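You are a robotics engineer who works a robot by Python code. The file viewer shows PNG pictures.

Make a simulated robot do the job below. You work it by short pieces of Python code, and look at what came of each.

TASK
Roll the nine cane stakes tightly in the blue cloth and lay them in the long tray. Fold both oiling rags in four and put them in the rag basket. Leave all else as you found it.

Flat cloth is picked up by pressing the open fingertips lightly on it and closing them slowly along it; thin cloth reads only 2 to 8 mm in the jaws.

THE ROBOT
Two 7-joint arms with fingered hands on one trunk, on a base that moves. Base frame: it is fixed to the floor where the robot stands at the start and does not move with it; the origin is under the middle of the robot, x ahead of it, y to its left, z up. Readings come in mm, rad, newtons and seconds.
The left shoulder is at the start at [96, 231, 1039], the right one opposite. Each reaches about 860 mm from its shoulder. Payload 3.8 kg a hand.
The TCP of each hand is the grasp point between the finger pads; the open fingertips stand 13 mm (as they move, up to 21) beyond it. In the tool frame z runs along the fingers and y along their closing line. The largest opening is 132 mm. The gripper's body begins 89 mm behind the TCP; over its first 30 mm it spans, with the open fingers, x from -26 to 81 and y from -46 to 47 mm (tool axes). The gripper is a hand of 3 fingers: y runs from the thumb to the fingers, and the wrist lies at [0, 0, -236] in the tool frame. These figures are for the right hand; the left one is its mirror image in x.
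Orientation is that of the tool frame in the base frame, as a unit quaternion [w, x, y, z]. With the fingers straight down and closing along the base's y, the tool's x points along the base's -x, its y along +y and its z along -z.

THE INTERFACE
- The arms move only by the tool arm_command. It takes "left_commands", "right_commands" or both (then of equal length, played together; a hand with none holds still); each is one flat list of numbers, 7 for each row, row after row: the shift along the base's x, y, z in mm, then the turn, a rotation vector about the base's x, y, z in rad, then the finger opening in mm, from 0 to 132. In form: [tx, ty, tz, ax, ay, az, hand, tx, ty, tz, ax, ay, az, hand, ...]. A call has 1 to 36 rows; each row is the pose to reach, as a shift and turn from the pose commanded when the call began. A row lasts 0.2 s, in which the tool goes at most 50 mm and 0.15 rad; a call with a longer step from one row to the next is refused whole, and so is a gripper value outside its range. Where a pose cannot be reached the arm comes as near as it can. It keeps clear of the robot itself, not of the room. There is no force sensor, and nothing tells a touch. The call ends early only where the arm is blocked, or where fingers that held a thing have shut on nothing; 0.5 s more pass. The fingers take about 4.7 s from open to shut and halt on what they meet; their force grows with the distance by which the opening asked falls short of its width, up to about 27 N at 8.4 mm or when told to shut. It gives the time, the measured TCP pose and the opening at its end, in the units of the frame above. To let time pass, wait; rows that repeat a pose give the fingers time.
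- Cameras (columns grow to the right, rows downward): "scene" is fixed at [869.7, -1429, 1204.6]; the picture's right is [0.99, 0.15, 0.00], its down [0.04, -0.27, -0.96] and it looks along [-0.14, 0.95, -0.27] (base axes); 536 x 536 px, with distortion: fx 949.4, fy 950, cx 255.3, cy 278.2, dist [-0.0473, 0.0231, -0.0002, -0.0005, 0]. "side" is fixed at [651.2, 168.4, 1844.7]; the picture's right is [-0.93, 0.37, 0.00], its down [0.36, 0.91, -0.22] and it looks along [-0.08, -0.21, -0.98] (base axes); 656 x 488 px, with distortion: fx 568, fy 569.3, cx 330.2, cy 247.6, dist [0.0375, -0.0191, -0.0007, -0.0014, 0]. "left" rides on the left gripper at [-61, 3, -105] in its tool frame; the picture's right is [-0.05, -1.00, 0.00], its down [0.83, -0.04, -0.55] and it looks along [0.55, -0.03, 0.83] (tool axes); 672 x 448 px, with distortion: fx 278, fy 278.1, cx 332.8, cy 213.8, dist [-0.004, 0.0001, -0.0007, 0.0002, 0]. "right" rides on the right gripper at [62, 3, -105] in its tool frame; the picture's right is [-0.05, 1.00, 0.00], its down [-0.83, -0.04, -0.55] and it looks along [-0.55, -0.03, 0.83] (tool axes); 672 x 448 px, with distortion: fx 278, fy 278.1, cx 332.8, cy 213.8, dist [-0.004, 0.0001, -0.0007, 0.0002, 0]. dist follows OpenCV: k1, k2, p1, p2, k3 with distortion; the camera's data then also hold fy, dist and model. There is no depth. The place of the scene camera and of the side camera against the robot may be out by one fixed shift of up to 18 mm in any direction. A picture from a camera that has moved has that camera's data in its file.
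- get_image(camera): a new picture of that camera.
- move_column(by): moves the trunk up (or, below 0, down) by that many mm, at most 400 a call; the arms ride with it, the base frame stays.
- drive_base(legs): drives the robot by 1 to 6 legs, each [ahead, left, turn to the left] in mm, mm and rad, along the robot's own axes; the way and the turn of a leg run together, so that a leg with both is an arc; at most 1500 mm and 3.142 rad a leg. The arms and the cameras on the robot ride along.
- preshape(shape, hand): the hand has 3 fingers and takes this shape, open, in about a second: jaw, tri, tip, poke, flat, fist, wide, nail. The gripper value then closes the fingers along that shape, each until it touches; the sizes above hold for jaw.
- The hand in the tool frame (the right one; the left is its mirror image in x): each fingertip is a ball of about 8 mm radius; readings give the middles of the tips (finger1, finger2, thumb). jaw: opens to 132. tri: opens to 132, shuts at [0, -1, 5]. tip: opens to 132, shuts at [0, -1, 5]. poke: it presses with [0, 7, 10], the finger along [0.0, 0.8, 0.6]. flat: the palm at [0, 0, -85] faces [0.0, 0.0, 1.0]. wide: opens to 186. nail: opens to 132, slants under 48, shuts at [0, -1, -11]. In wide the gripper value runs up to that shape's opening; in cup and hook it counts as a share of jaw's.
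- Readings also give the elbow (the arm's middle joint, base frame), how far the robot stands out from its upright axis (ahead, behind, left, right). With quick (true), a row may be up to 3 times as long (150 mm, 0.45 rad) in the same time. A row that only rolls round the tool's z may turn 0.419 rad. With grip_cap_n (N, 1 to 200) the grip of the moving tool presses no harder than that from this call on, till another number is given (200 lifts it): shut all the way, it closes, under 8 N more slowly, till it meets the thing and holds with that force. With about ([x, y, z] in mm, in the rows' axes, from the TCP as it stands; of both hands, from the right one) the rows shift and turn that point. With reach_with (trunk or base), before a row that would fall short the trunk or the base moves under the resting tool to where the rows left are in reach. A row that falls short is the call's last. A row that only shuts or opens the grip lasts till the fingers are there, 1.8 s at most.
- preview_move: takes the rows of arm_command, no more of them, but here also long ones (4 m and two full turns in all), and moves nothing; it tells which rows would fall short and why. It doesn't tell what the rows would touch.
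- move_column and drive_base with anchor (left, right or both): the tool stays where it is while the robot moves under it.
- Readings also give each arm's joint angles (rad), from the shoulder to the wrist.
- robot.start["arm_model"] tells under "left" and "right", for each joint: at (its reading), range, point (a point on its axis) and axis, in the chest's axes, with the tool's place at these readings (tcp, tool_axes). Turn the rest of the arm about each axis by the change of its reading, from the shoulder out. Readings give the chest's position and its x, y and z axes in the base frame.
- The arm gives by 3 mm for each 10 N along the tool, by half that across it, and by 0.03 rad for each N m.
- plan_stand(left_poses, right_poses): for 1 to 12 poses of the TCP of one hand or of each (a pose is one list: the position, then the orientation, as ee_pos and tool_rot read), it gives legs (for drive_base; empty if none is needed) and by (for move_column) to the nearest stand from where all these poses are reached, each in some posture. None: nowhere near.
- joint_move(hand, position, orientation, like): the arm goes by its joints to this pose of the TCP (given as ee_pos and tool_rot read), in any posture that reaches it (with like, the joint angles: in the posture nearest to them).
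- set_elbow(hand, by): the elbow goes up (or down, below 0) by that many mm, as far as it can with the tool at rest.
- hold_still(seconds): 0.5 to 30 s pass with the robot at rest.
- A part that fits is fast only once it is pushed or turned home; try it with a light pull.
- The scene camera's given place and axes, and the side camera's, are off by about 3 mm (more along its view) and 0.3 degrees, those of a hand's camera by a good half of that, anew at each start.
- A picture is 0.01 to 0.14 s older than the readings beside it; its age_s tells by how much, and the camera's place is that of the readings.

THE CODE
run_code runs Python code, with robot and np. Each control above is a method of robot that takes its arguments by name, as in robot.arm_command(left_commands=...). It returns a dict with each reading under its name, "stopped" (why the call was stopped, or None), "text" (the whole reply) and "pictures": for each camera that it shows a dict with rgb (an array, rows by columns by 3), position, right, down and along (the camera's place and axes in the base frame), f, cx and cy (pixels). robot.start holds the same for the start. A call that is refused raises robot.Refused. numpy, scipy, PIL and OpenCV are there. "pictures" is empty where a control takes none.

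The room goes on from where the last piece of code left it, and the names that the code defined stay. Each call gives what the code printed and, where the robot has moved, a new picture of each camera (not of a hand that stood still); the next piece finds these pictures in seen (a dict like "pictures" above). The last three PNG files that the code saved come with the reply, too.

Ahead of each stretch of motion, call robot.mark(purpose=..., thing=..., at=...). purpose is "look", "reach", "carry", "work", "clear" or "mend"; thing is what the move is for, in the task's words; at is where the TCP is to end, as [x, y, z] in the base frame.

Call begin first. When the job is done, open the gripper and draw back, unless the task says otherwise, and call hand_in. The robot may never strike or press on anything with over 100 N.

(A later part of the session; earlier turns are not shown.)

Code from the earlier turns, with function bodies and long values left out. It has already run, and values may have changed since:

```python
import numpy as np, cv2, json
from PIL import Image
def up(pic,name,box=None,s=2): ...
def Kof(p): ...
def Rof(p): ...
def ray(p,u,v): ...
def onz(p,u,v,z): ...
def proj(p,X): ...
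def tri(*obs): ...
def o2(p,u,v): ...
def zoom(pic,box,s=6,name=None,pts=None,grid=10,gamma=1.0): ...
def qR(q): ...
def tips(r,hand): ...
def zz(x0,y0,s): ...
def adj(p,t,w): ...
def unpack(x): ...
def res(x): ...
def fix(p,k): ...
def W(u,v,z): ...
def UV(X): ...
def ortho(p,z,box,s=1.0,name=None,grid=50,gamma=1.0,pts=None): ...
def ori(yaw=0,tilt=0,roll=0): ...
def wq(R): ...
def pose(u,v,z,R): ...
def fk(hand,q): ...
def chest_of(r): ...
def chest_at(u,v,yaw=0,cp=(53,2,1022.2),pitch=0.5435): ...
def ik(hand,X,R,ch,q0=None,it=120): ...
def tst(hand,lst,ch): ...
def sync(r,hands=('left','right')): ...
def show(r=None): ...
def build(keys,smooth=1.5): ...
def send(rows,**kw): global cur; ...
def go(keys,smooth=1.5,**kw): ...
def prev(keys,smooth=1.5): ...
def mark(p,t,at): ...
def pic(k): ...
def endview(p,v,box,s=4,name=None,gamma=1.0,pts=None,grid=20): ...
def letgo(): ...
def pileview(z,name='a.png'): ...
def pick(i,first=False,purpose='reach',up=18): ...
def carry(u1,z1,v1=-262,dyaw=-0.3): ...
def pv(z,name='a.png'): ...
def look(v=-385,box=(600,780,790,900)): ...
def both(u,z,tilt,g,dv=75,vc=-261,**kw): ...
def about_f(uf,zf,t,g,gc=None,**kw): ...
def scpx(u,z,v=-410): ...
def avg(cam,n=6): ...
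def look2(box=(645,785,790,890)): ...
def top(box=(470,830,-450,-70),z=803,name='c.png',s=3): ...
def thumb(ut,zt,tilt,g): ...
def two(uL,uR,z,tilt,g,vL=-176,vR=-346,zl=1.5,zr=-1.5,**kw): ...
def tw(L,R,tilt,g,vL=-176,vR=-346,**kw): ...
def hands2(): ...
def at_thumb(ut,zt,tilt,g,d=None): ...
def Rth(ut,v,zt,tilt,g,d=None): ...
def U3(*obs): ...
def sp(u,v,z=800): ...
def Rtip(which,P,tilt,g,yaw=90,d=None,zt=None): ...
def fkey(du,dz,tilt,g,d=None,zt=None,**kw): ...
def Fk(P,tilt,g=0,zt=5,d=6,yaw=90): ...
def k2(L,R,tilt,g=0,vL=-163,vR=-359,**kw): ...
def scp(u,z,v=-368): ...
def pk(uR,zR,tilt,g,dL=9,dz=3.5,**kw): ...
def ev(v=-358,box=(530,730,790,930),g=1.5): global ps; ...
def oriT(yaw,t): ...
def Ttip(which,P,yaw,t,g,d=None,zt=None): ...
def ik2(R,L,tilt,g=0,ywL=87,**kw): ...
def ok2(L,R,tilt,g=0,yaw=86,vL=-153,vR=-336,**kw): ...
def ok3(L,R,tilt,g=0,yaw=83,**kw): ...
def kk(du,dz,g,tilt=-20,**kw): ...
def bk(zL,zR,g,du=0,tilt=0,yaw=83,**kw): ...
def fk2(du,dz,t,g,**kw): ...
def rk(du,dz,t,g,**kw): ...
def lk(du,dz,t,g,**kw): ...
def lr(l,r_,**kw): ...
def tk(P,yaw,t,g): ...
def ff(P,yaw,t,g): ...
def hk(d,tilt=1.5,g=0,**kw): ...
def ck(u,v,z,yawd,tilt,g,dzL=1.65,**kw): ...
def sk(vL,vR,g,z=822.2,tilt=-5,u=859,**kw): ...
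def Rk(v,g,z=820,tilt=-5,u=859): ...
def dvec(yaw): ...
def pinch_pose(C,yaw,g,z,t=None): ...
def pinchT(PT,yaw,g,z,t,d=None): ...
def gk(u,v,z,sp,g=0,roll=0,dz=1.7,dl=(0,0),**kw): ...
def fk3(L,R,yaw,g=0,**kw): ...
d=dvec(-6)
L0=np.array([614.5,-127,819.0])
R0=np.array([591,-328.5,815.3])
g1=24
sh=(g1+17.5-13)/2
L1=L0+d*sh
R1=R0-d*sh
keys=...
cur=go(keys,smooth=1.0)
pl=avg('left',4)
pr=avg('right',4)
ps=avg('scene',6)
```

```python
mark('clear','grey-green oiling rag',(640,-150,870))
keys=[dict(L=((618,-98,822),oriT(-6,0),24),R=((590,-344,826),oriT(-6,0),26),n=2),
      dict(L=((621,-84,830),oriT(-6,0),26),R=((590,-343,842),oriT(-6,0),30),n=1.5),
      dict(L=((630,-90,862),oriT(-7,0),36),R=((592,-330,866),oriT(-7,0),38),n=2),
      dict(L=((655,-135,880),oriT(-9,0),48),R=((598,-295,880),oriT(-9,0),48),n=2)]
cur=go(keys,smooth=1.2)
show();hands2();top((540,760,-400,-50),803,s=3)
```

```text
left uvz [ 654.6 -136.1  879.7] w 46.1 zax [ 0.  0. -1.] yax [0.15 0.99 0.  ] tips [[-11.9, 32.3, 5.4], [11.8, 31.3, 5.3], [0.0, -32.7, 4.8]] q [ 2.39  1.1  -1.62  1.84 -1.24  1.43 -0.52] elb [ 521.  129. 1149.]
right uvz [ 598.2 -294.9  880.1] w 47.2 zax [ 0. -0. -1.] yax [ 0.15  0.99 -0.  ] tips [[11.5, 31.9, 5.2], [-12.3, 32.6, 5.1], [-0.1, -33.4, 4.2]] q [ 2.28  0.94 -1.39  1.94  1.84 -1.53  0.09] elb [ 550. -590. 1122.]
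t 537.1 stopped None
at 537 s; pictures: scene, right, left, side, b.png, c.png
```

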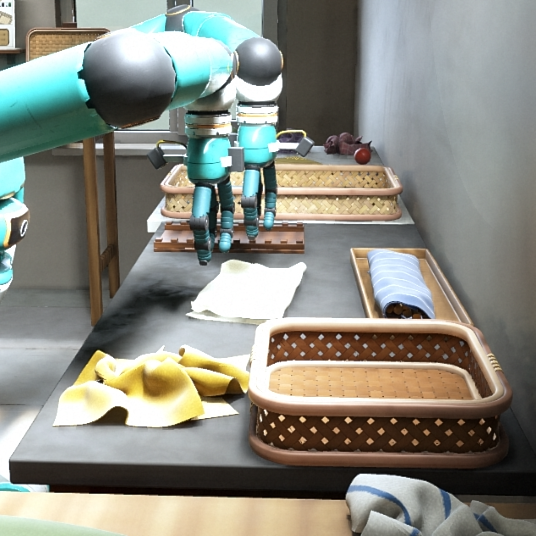

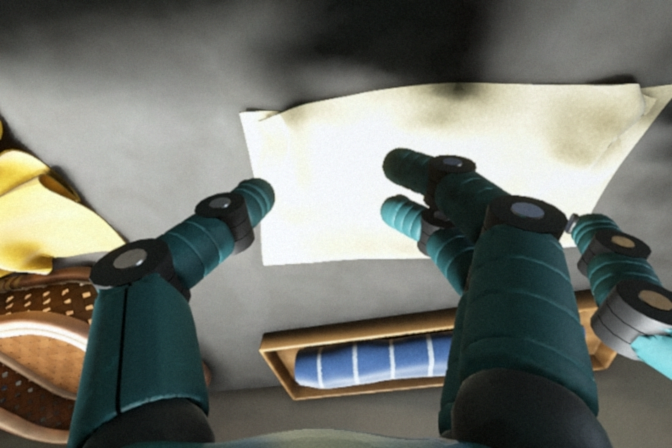

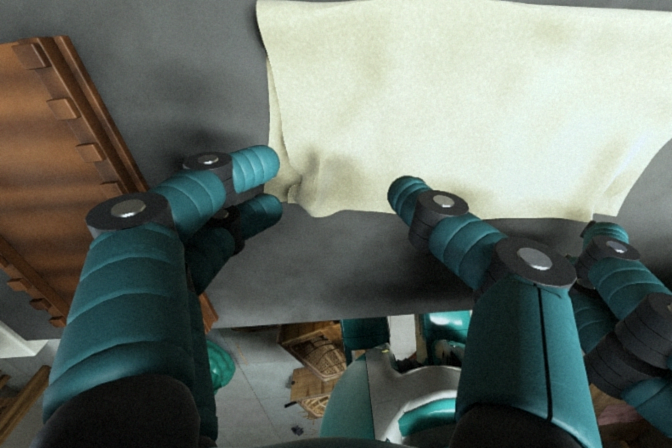

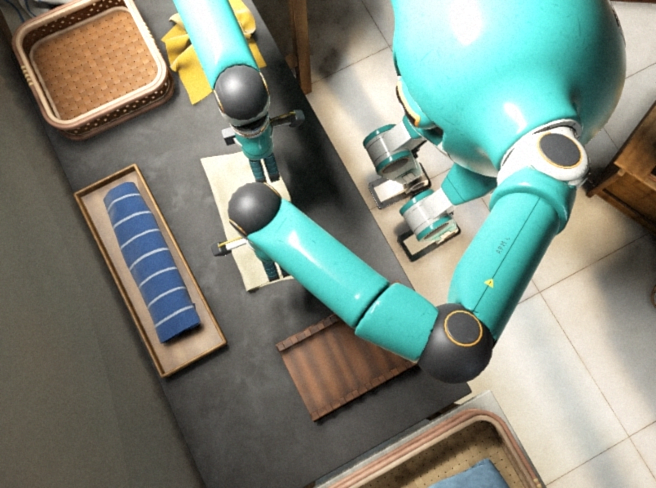

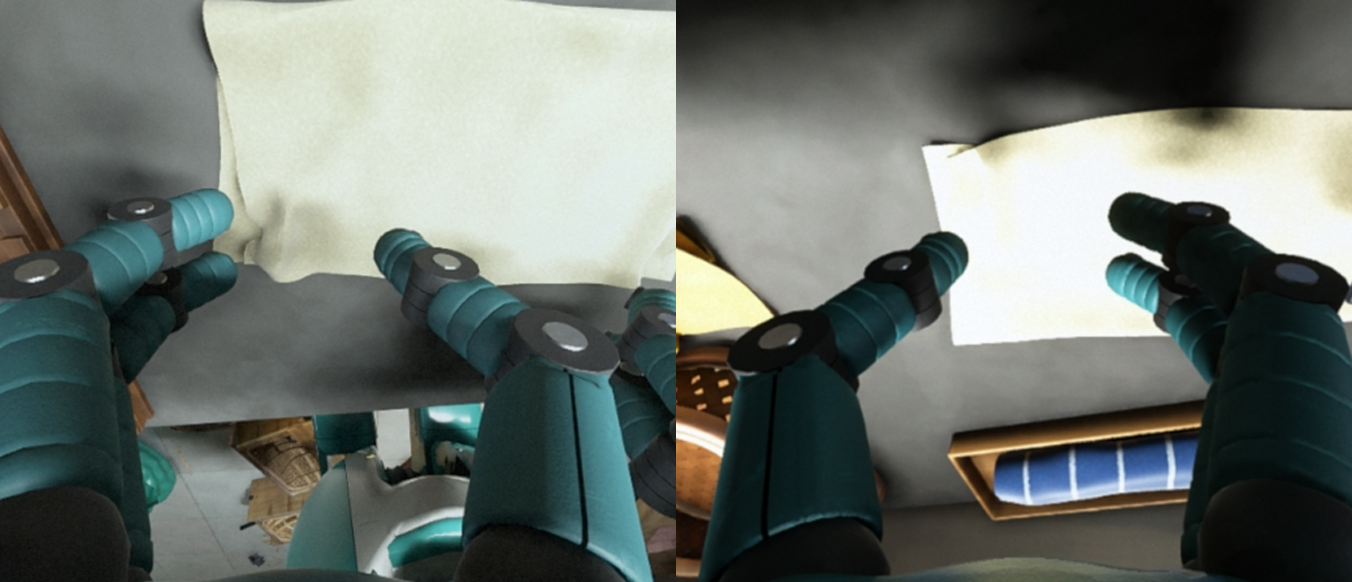

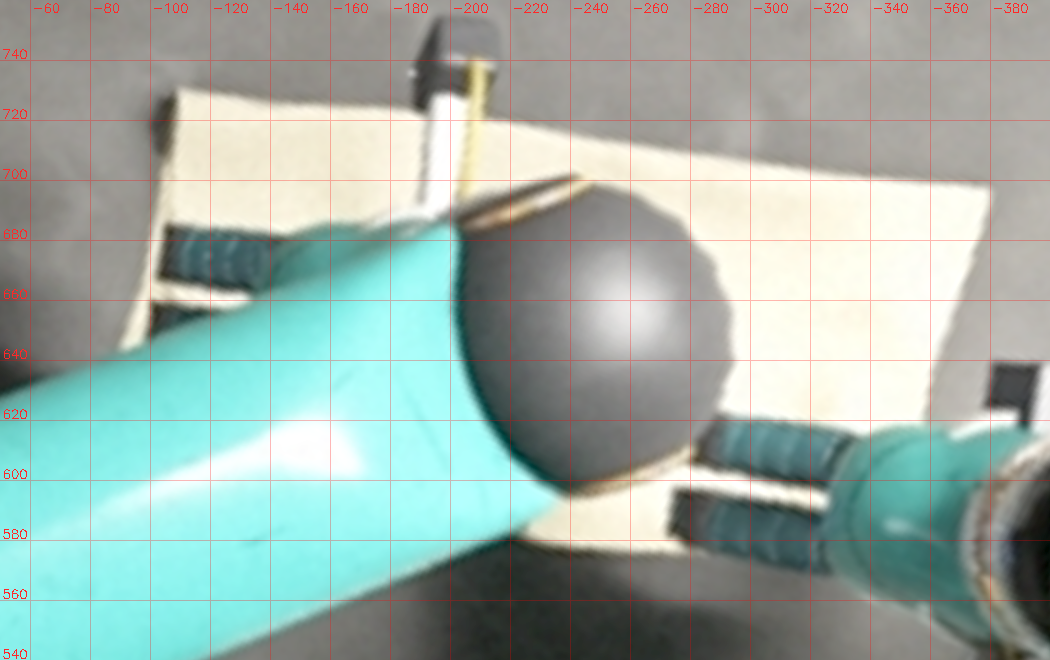

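```python
pl=avg('left',5);pr=avg('right',5)
ortho(pl,803,(540,760,-400,-50),3.2,'a.png',grid=20,gamma=1.6)
ortho(pr,800,(540,760,-400,-50),3.2,'b.png',grid=20,gamma=2.0)
zoom(pl,(250,100,370,240),7,'c.png',gamma=1.5)
```

```text
at 537 s; pictures: a.png, b.png, c.png
```

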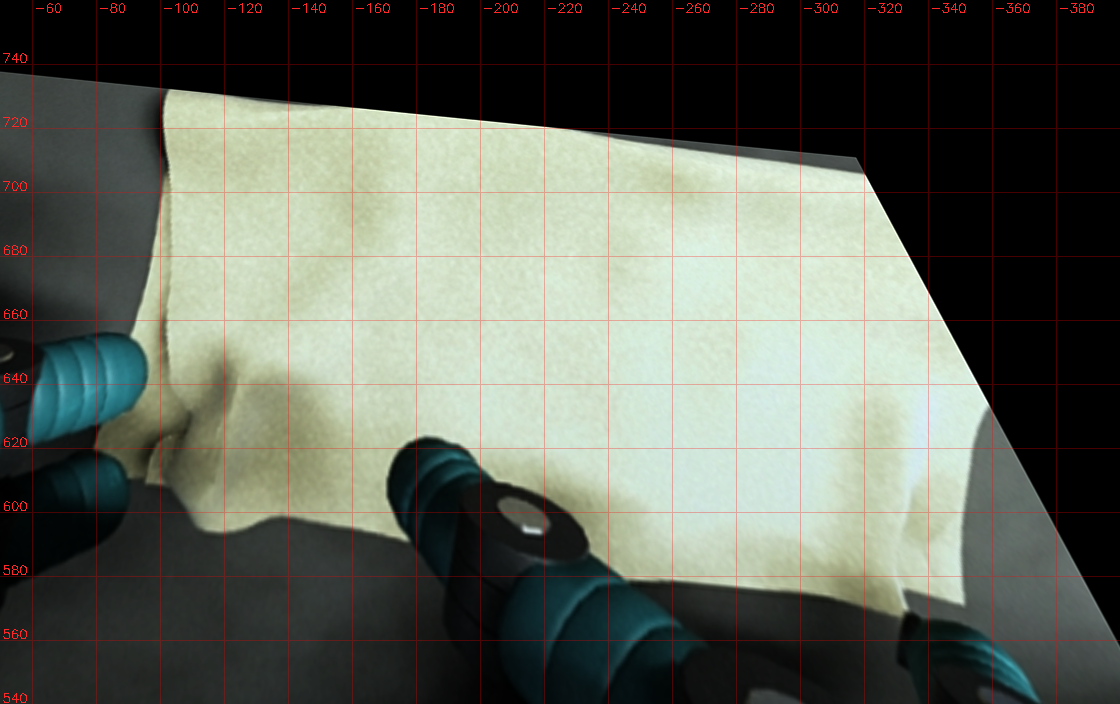

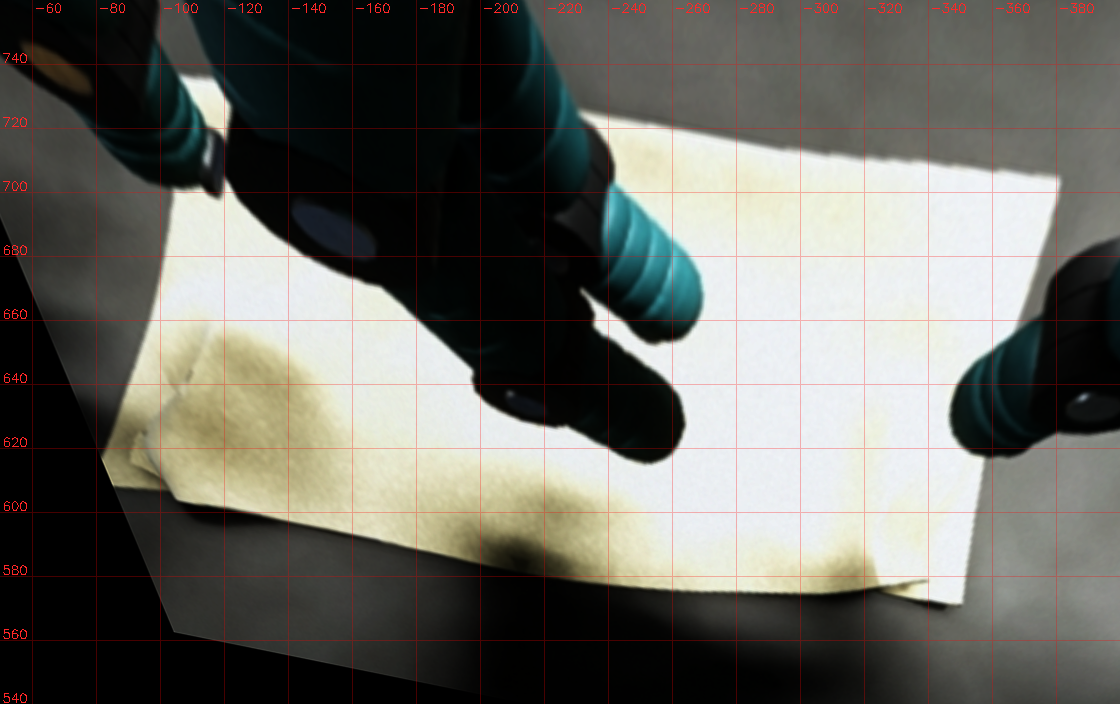

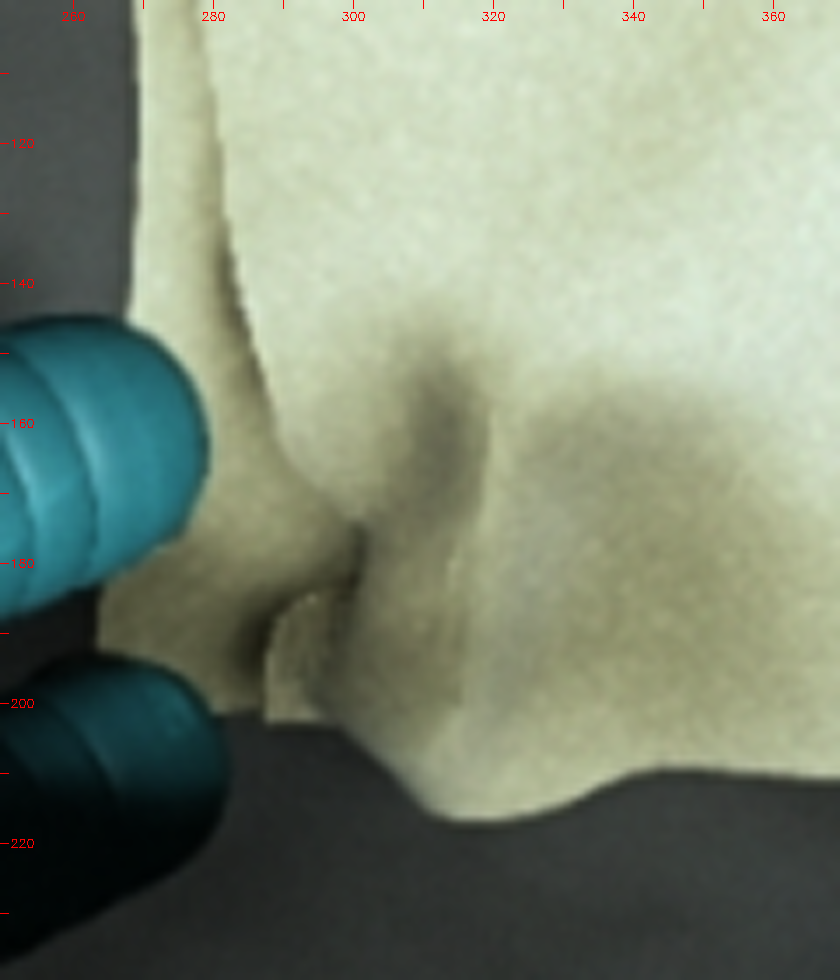

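```python
yw=-8;e=np.array([np.cos(np.radians(yw)),np.sin(np.radians(yw))]);C=np.array([652,-229.])
CL=C+48*e;CR=C-44*e;print(CL,CR)
g=48
keys=[dict(L=pinch_pose(CL+np.array([2,30]),yw,g,862,0.6),R=pinch_pose(CR+np.array([-3,-20]),yw,g,860,0.6),n=2),
      dict(L=pinch_pose(CL,yw,g,832,0.6),R=pinch_pose(CR,yw,g,828,0.6),n=2),
      dict(L=pinch_pose(CL,yw,g,816,0.6),R=pinch_pose(CR,yw,g,812,0.6),n=1.5),
      dict(L=pinch_pose(CL,yw,g,808,0.6),R=pinch_pose(CR,yw,g,804,0.6),n=2)]
r=prev(keys,1.2)
```

```text
[ 699.5328673  -235.68030885] [ 608.42820498 -222.87638356]
9 rows: every row is in reach
left fingertips at the last pose, as now bent (base frame): [[734.0, -129.0, 807.0], [710.0, -129.0, 808.0], [720.0, -193.0, 807.0]]
right fingertips at the last pose, as now bent (base frame): [[618.0, -125.0, 804.0], [642.0, -125.0, 804.0], [628.0, -190.0, 804.0]]
at 537 s; pictures: scene, side
```

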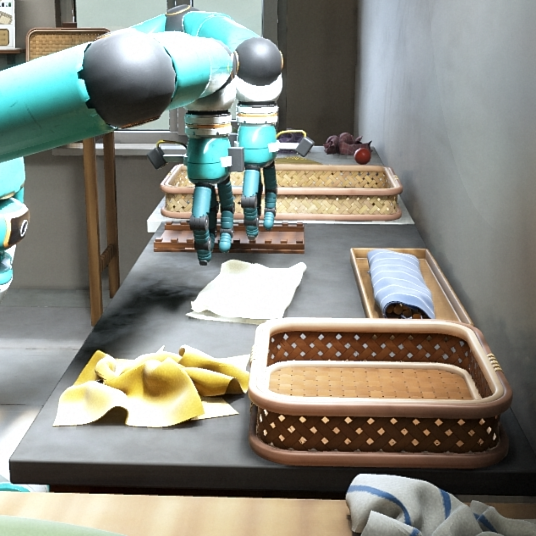

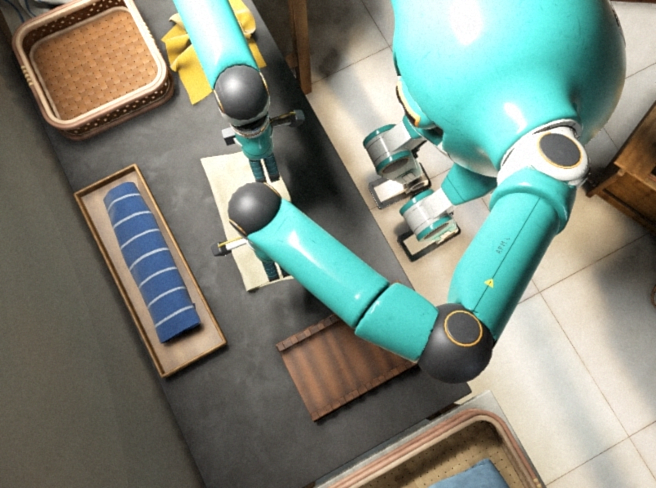

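```python
print({k:v for k,v in cur.items() if k not in('pictures','text')})
p=avg('side',3)
ortho(p,0,(-200,700,-1300,200),0.7,'a.png',grid=100,gamma=0.7)
zoom(pl,(200,290,520,448),3.5,'b.png',gamma=0.7)
zoom(p,(250,0,480,280),3.5,'c.png',gamma=0.8)
```

```text
{'stopped': None, 'clock': 537.1, 'left_ee_pos': [665.4, -65.8, 879.7], 'left_tool_rot': [0.0, 0.024, 1.0, 0.0], 'left_width': 46.1, 'left_shape': 'jaw', 'left_fingertips': [[-11.9, 32.3, 5.4], [11.8, 31.3, 5.3], [0.0, -32.7, 4.8]], 'left_joint angles': [2.386, 1.096, -1.62, 1.838, -1.236, 1.429, -0.525], 'left_elbow': [504.1, 184.0, 1149.0], 'right_ee_pos': [626.2, -229.7, 880.1], 'right_tool_rot': [0.001, 0.023, 1.0, -0.002], 'right_width': 47.2, 'right_shape': 'jaw', 'right_fingertips': [[11.5, 31.9, 5.2], [-12.3, 32.6, 5.1], [-0.1, -33.4, 4.2]], 'right_joint angles': [2.279, 0.935, -1.391, 1.944, 1.84, -1.527, 0.087], 'right_elbow': [609.9, -527.9, 1122.0], "left joints allow a turn about the tool's z of": [2.443, -3.84], "right joints allow a turn about the tool's z of": [2.967, -3.142], 'trunk travel left (down, up)': [-326.0, 156.0], 'robot x, y, heading': [183.7, -232.2, 0.108], 'stands out': [580.0, 280.0, 450.0, 400.0], 'chest position': [235.0, -227.2, 1025.4], 'chest axes': [[0.8529, 0.0923, -0.5138], [-0.1075, 0.9942, 0.0], [0.5109, 0.0553, 0.8579]]}
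at 537 s; pictures: a.png, b.png, c.png
```

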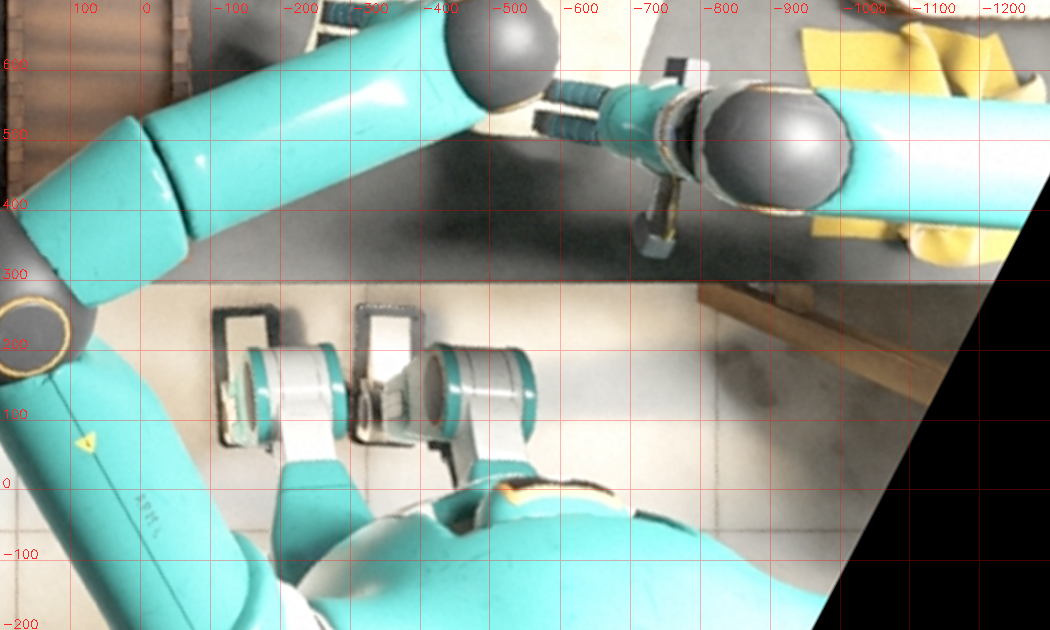

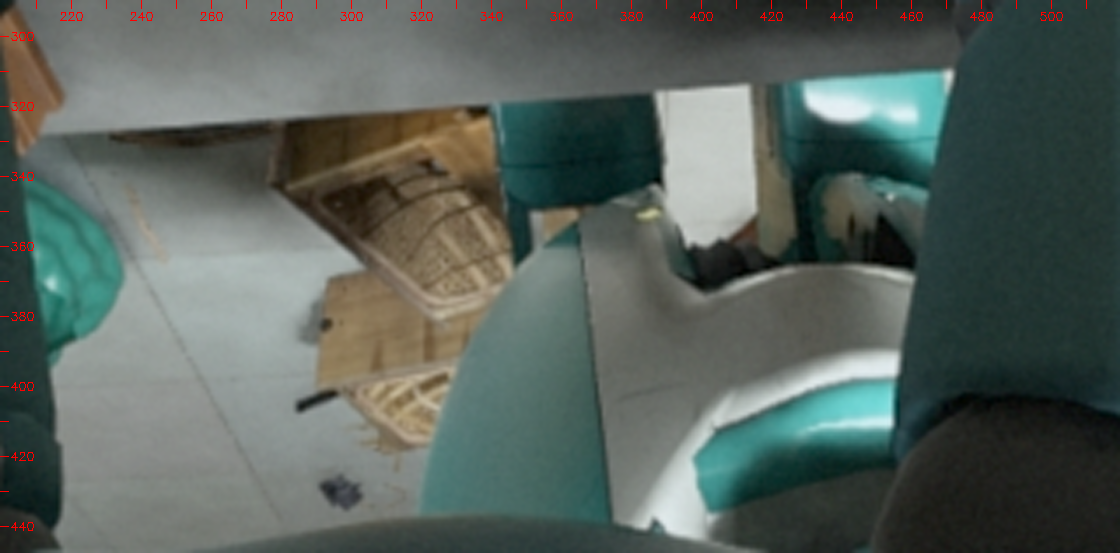

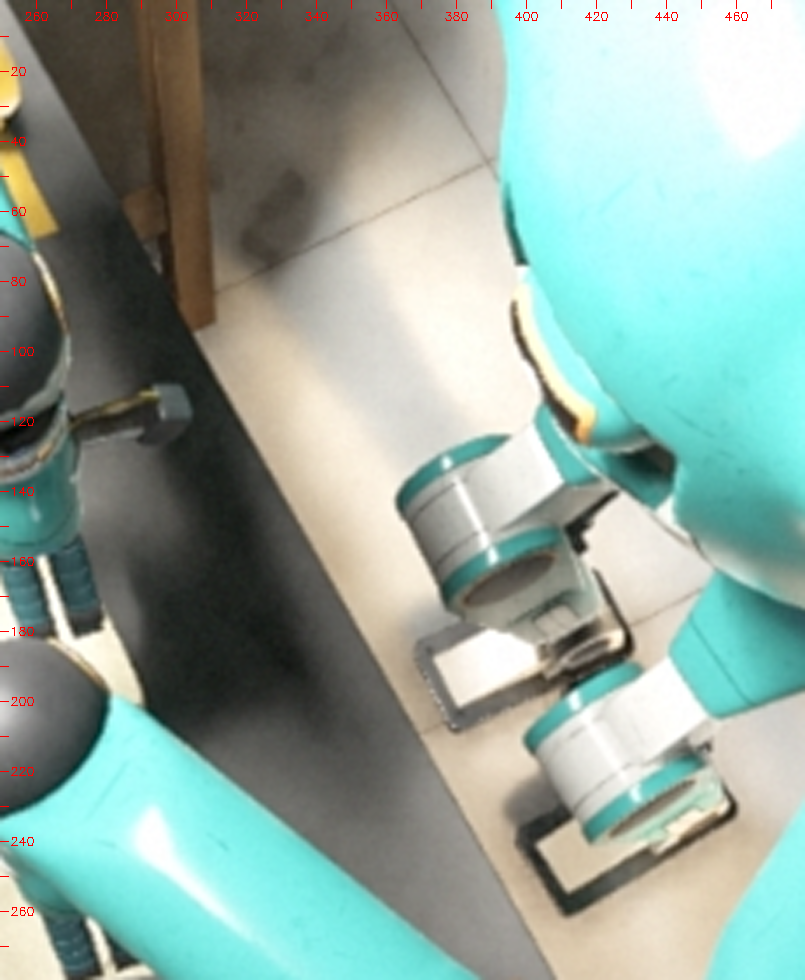

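```python
p=avg('side',6);ps=avg('scene',6)
zoom(p,(0,0,200,160),5.5,'a.png',gamma=0.8)
zoom(ps,(230,300,536,490),4,'b.png',gamma=0.9)
a=ortho(p,878,(650,950,-790,-490),2,None,grid=20,gamma=0.7);b=ortho(ps,878,(650,950,-790,-490),2,None,grid=20,gamma=0.9)
c=ortho(p,806,(650,950,-790,-490),2,None,grid=20,gamma=0.7);d=ortho(ps,806,(650,950,-790,-490),2,None,grid=20,gamma=0.9)
Image.fromarray(np.vstack([np.hstack([a,b]),np.hstack([c,d])])).save('c.png')
```

```text
at 537 s; pictures: a.png, b.png, c.png
```

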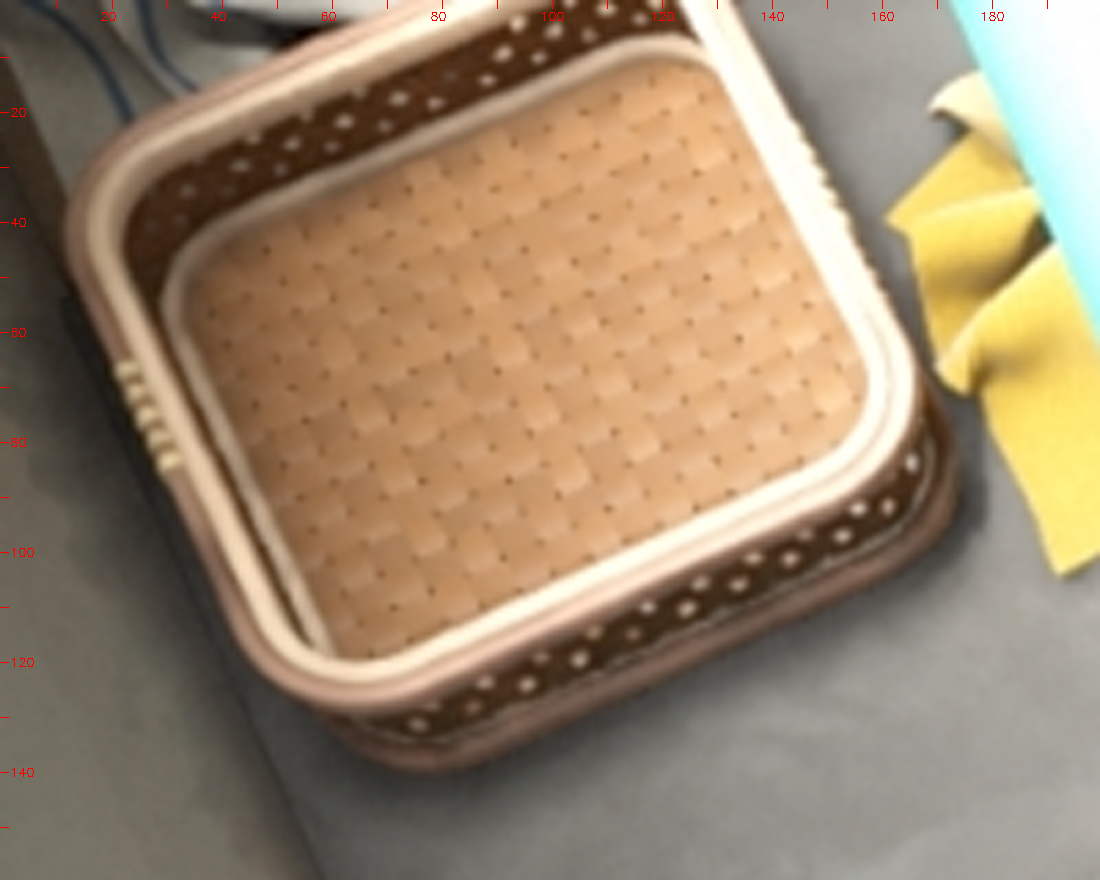

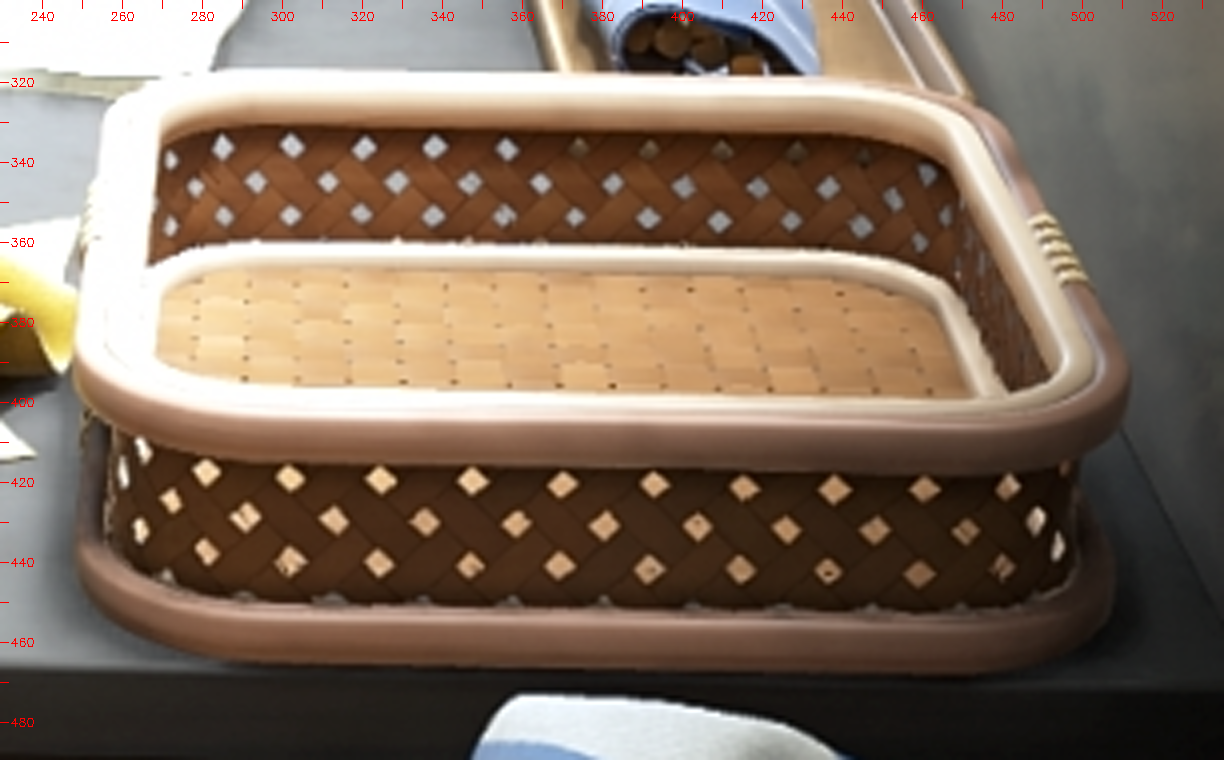

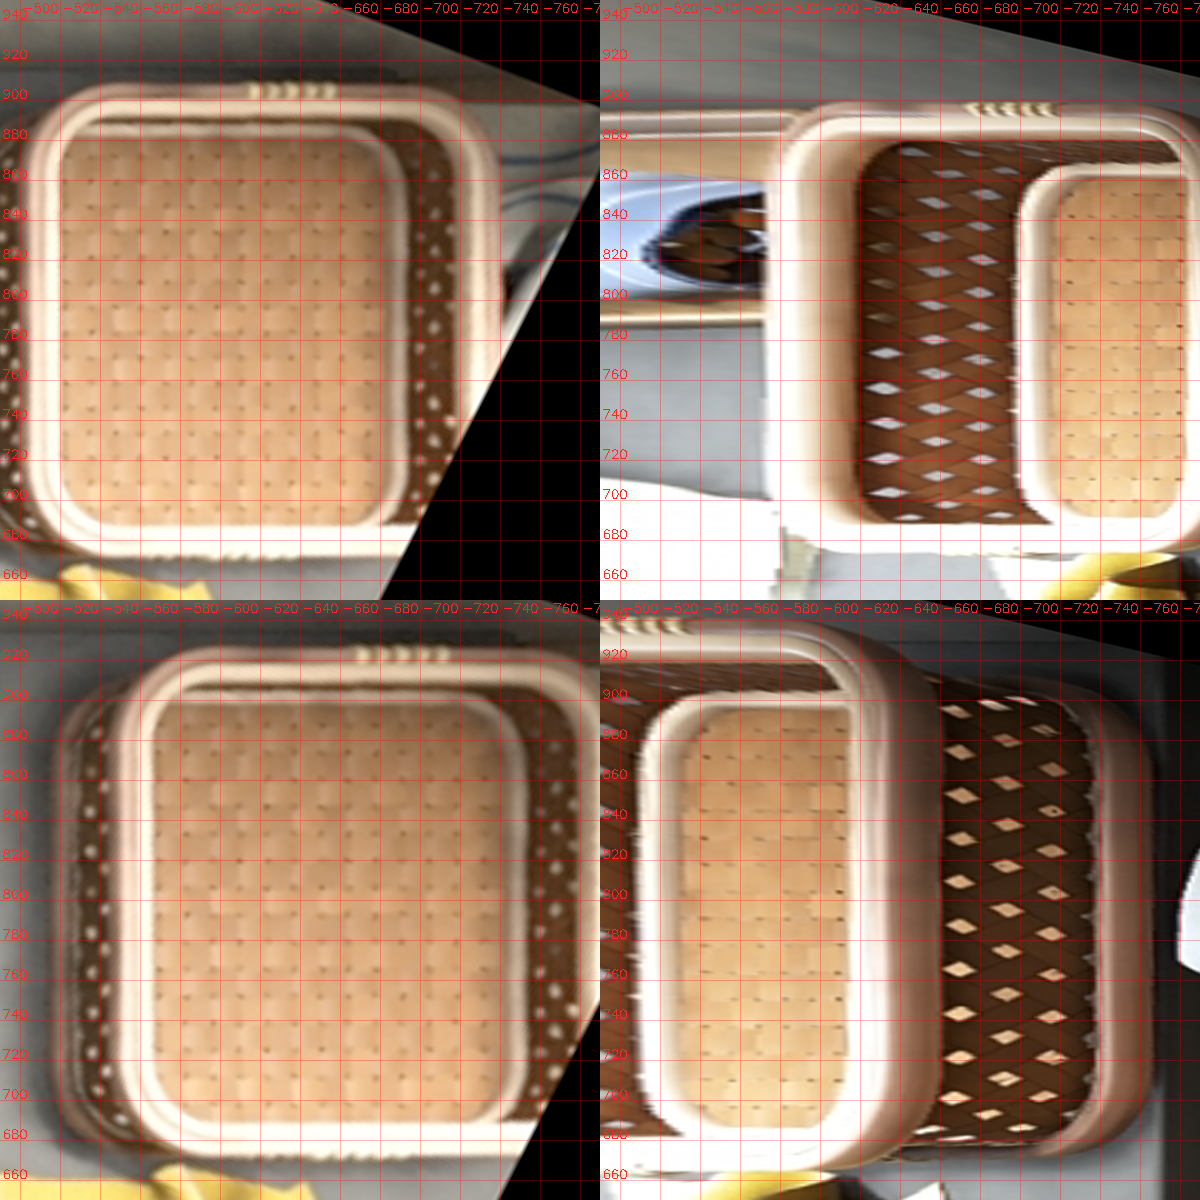

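```python
print(U3((p,26.3,75),(ps,494,361.5)))
z=858
a=ortho(p,z,(650,950,-790,-490),2,None,grid=20,gamma=0.7);b=ortho(ps,z,(650,950,-790,-490),2,None,grid=20,gamma=0.9)
z=803
c=ortho(p,z,(650,950,-790,-490),2,None,grid=20,gamma=0.7);d=ortho(ps,z,(650,950,-790,-490),2,None,grid=20,gamma=0.9)
Image.fromarray(np.vstack([np.hstack([a,b]),np.hstack([c,d])])).save('c.png')
for z in (780,800,820,850): print(z,UV(onz(ps,100,493,z)).round(0),UV(onz(ps,340,497,z)).round(0))
```

```text
(array([ 907.4, -648.9,  860.7]), [1.3, 1.3])
780 [ 544. -777.  780.] [ 754. -774.  780.]
800 [ 553. -813.  800.] [ 752. -810.  800.]
820 [ 561. -849.  820.] [ 750. -847.  820.]
850 [ 573. -903.  850.] [ 747. -901.  850.]
at 537 s; pictures: c.png
```

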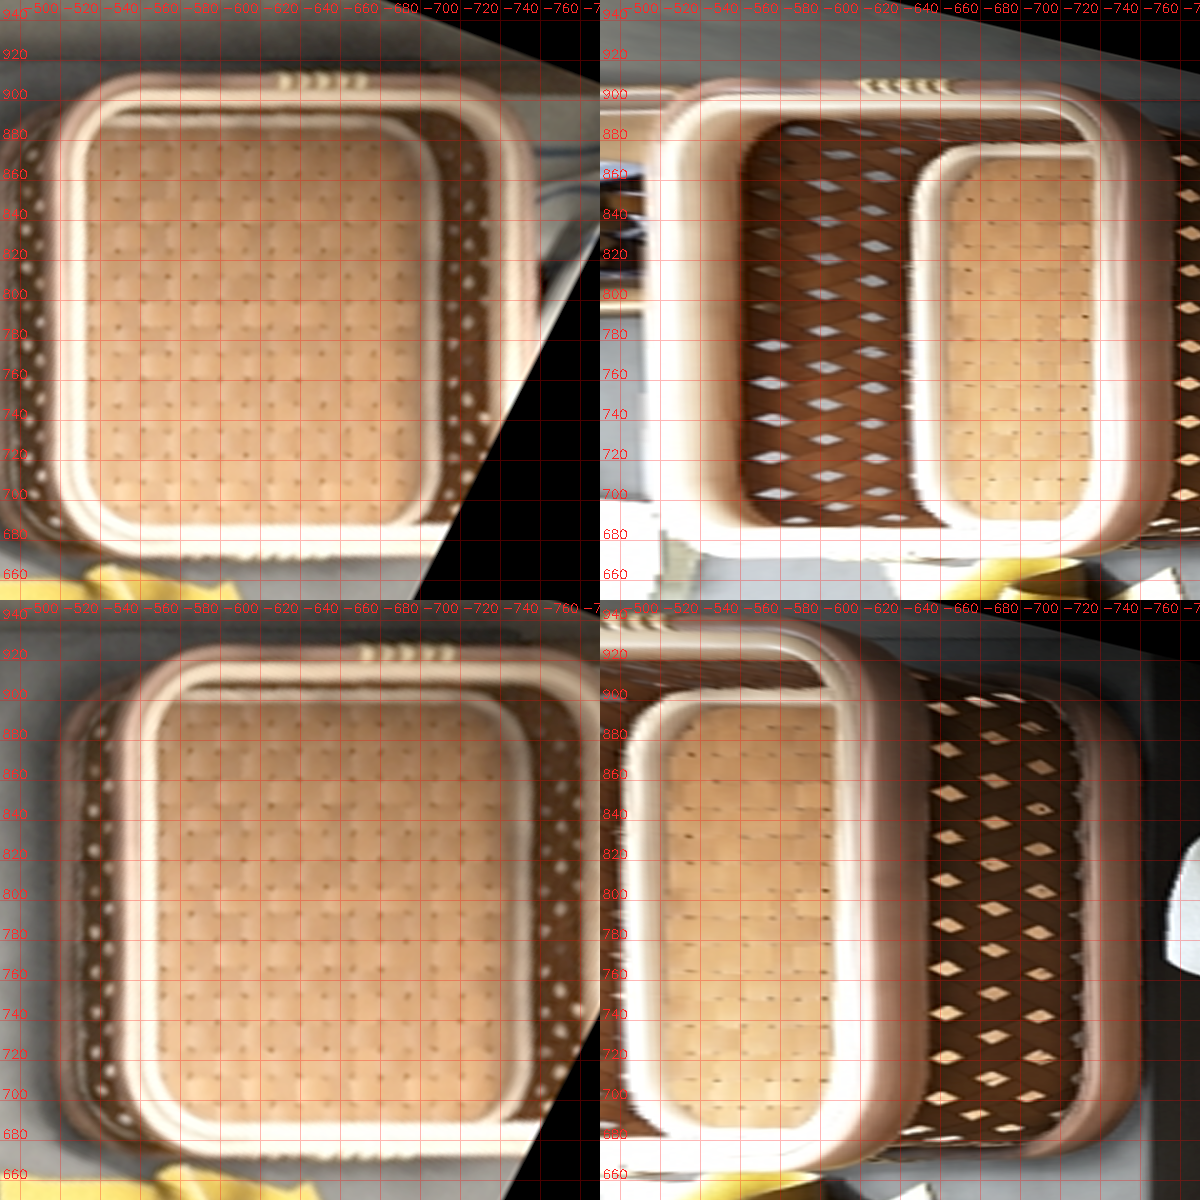

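```python
mark('reach','grey-green oiling rag: its middle line',(CR[0],CR[1],809))
cur=go(keys,smooth=1.2)
show();pl,pr=hands2()
print([UV(x).round(1) for x in tips(cur,'left')],[UV(x).round(1) for x in tips(cur,'right')])
```

```text
left uvz [ 699.  -236.7  816. ] w 47.2 zax [ 0.    0.01 -1.  ] yax [0.14 0.99 0.01] tips [[-12.3, 32.5, 4.6], [12.2, 32.0, 4.1], [0.2, -32.0, 4.0]] q [ 2.29  0.72 -1.63  1.49 -1.31  1.37 -0.5 ] elb [ 569.   25. 1106.]
right uvz [ 608.2 -222.4  812.6] w 48.2 zax [ 0.    0.01 -1.  ] yax [0.14 0.99 0.01] tips [[11.6, 31.6, 4.4], [-12.3, 32.6, 5.1], [-0.3, -34.1, 4.3]] q [ 2.2   0.69 -1.46  1.78  1.71 -1.43  0.12] elb [ 575. -520. 1083.]
t 539.4 stopped None
[array([ 715.6, -206.1,  811.7]), array([ 691.3, -203.3,  812.2]), array([ 694.5, -268.4,  811.7])] [array([ 601.1, -189.4,  808.6]), array([ 624.9, -191.7,  807.9]), array([ 603.8, -256.2,  807.9])]
at 539 s; pictures: scene, right, left, side, b.png
```

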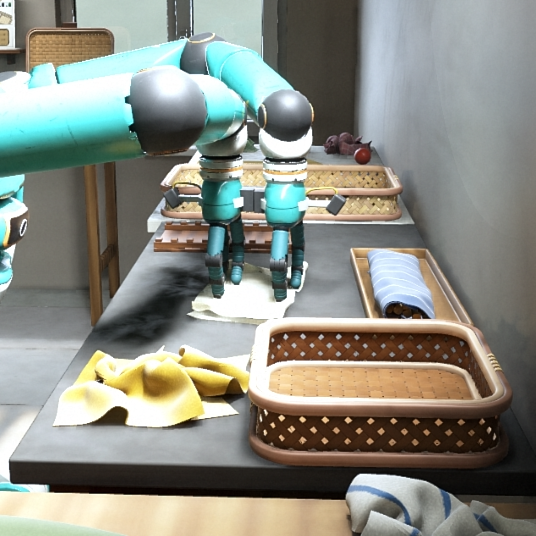

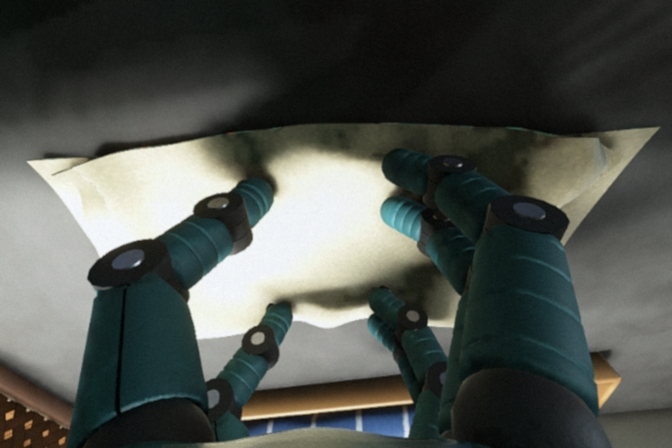

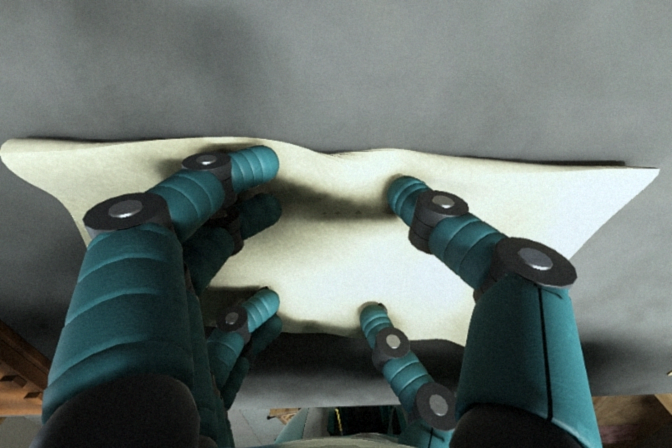

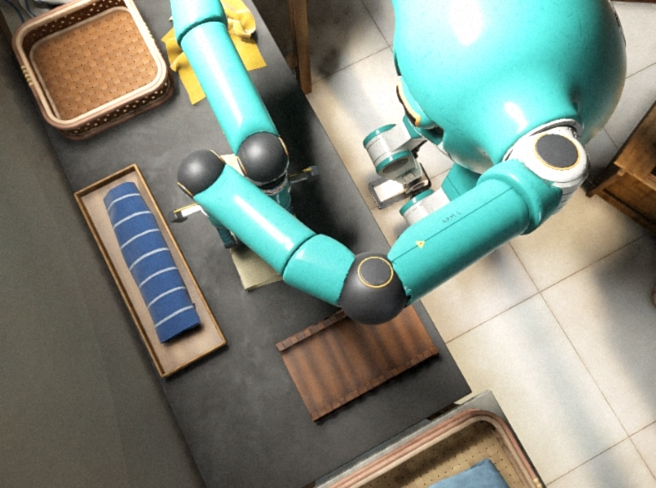

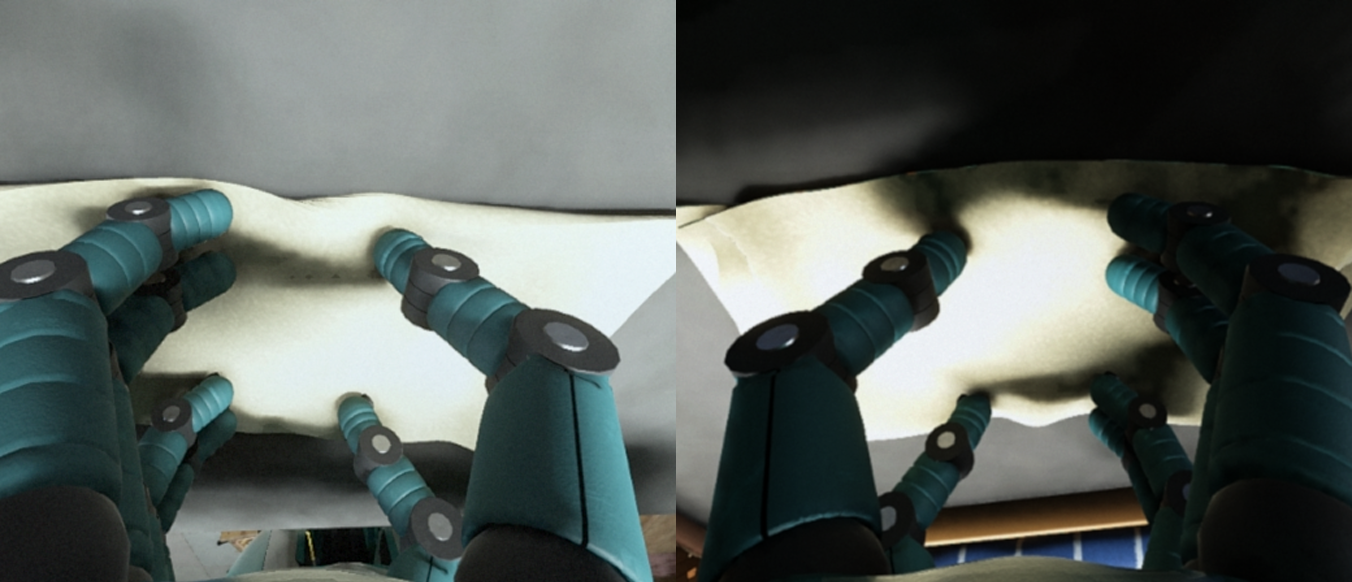

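```python
mark('work','grey-green oiling rag: pinch the middle line',(CR[0],CR[1],810))
keys=[dict(L=pinch_pose(CL,yw,24,809,0.6),R=pinch_pose(CR,yw,24,805,0.6),n=6)]
cur=go(keys,smooth=0.6)
show();pl,pr=hands2()
print([UV(x).round(1) for x in tips(cur,'left')],[UV(x).round(1) for x in tips(cur,'right')])
```

```text
left uvz [ 699.4 -236.1  814.7] w 24.1 zax [-0.    0.01 -1.  ] yax [0.14 0.99 0.01] tips [[-12.0, 16.8, 3.8], [11.4, 17.3, 3.9], [-0.3, -17.4, 2.1]] q [ 2.28  0.72 -1.63  1.49 -1.31  1.37 -0.5 ] elb [ 569.   25. 1106.]
right uvz [ 608.1 -222.5  811.5] w 24.5 zax [ 0.    0.01 -1.  ] yax [0.14 0.99 0.01] tips [[11.0, 16.0, 4.1], [-12.1, 17.3, 4.1], [-0.2, -17.5, 3.0]] q [ 2.2   0.69 -1.46  1.78  1.71 -1.43  0.12] elb [ 575. -520. 1083.]
t 543.8 stopped None
[array([ 713.6, -221. ,  811. ]), array([ 690.5, -217.3,  811. ]), array([ 697.3, -253.3,  812.4])] [array([ 599.4, -205.1,  807.6]), array([ 622.4, -206.9,  807.6]), array([ 605.9, -239.8,  808.3])]
at 544 s; pictures: scene, right, left, side, b.png
```

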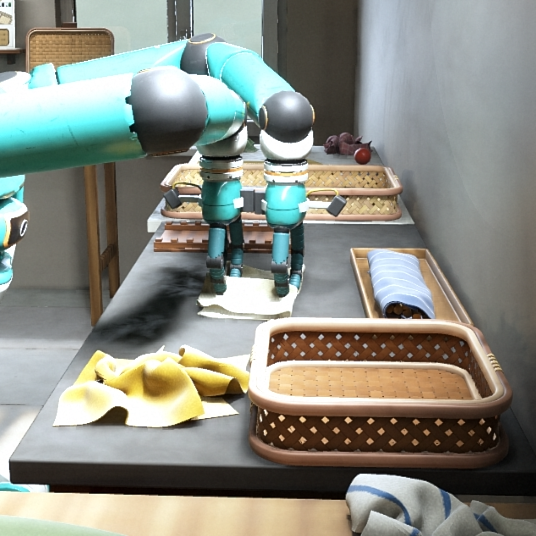

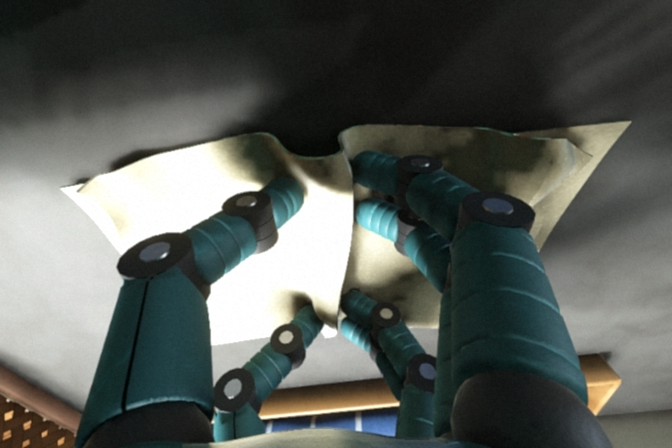

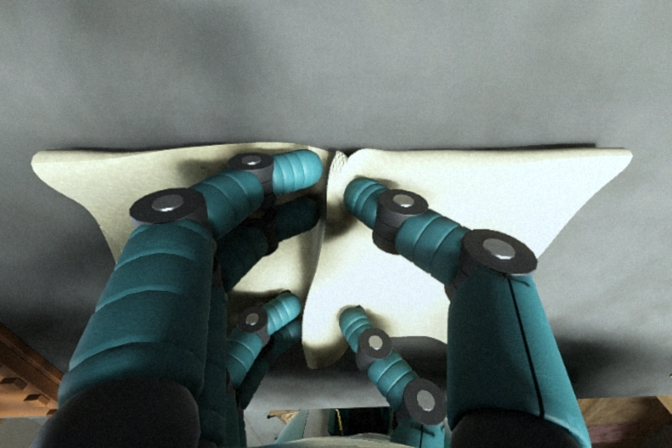

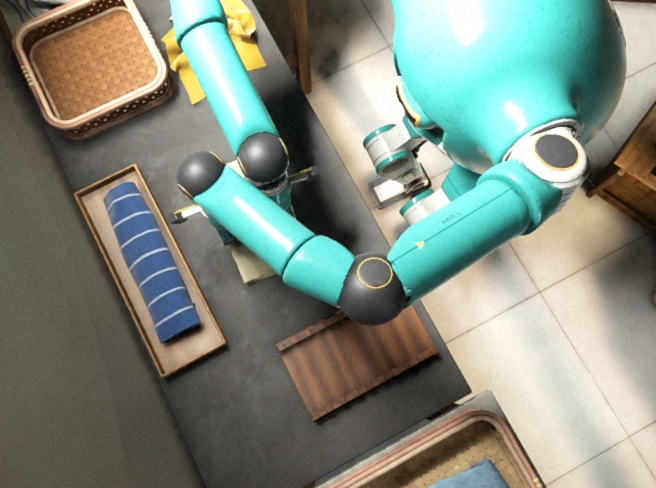

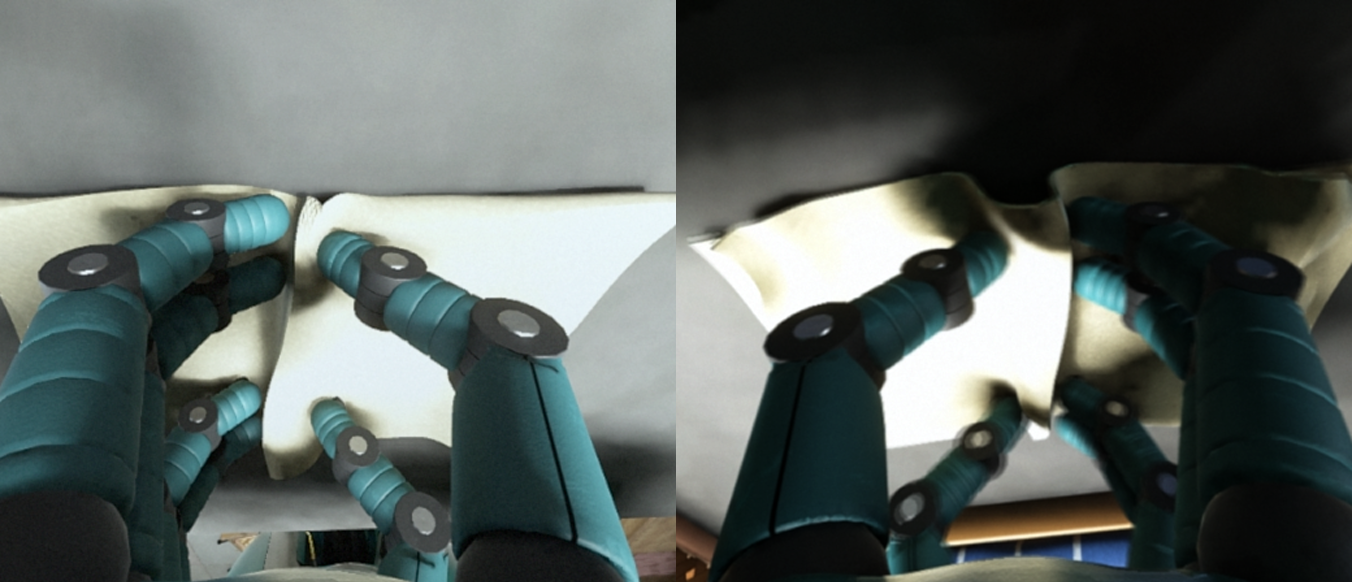

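```python
ortho(pl,803,(550,750,-400,-50),3,'a.png',grid=20,gamma=1.4)
ortho(pr,800,(550,750,-400,-50),3,'b.png',grid=20,gamma=1.0)
Image.fromarray(np.hstack([zoom(pr,(250,110,390,230),5,gamma=0.5),zoom(pl,(270,280,390,400),5,gamma=1.0)])).save('c.png')
```

```text
at 544 s; pictures: a.png, b.png, c.png
```

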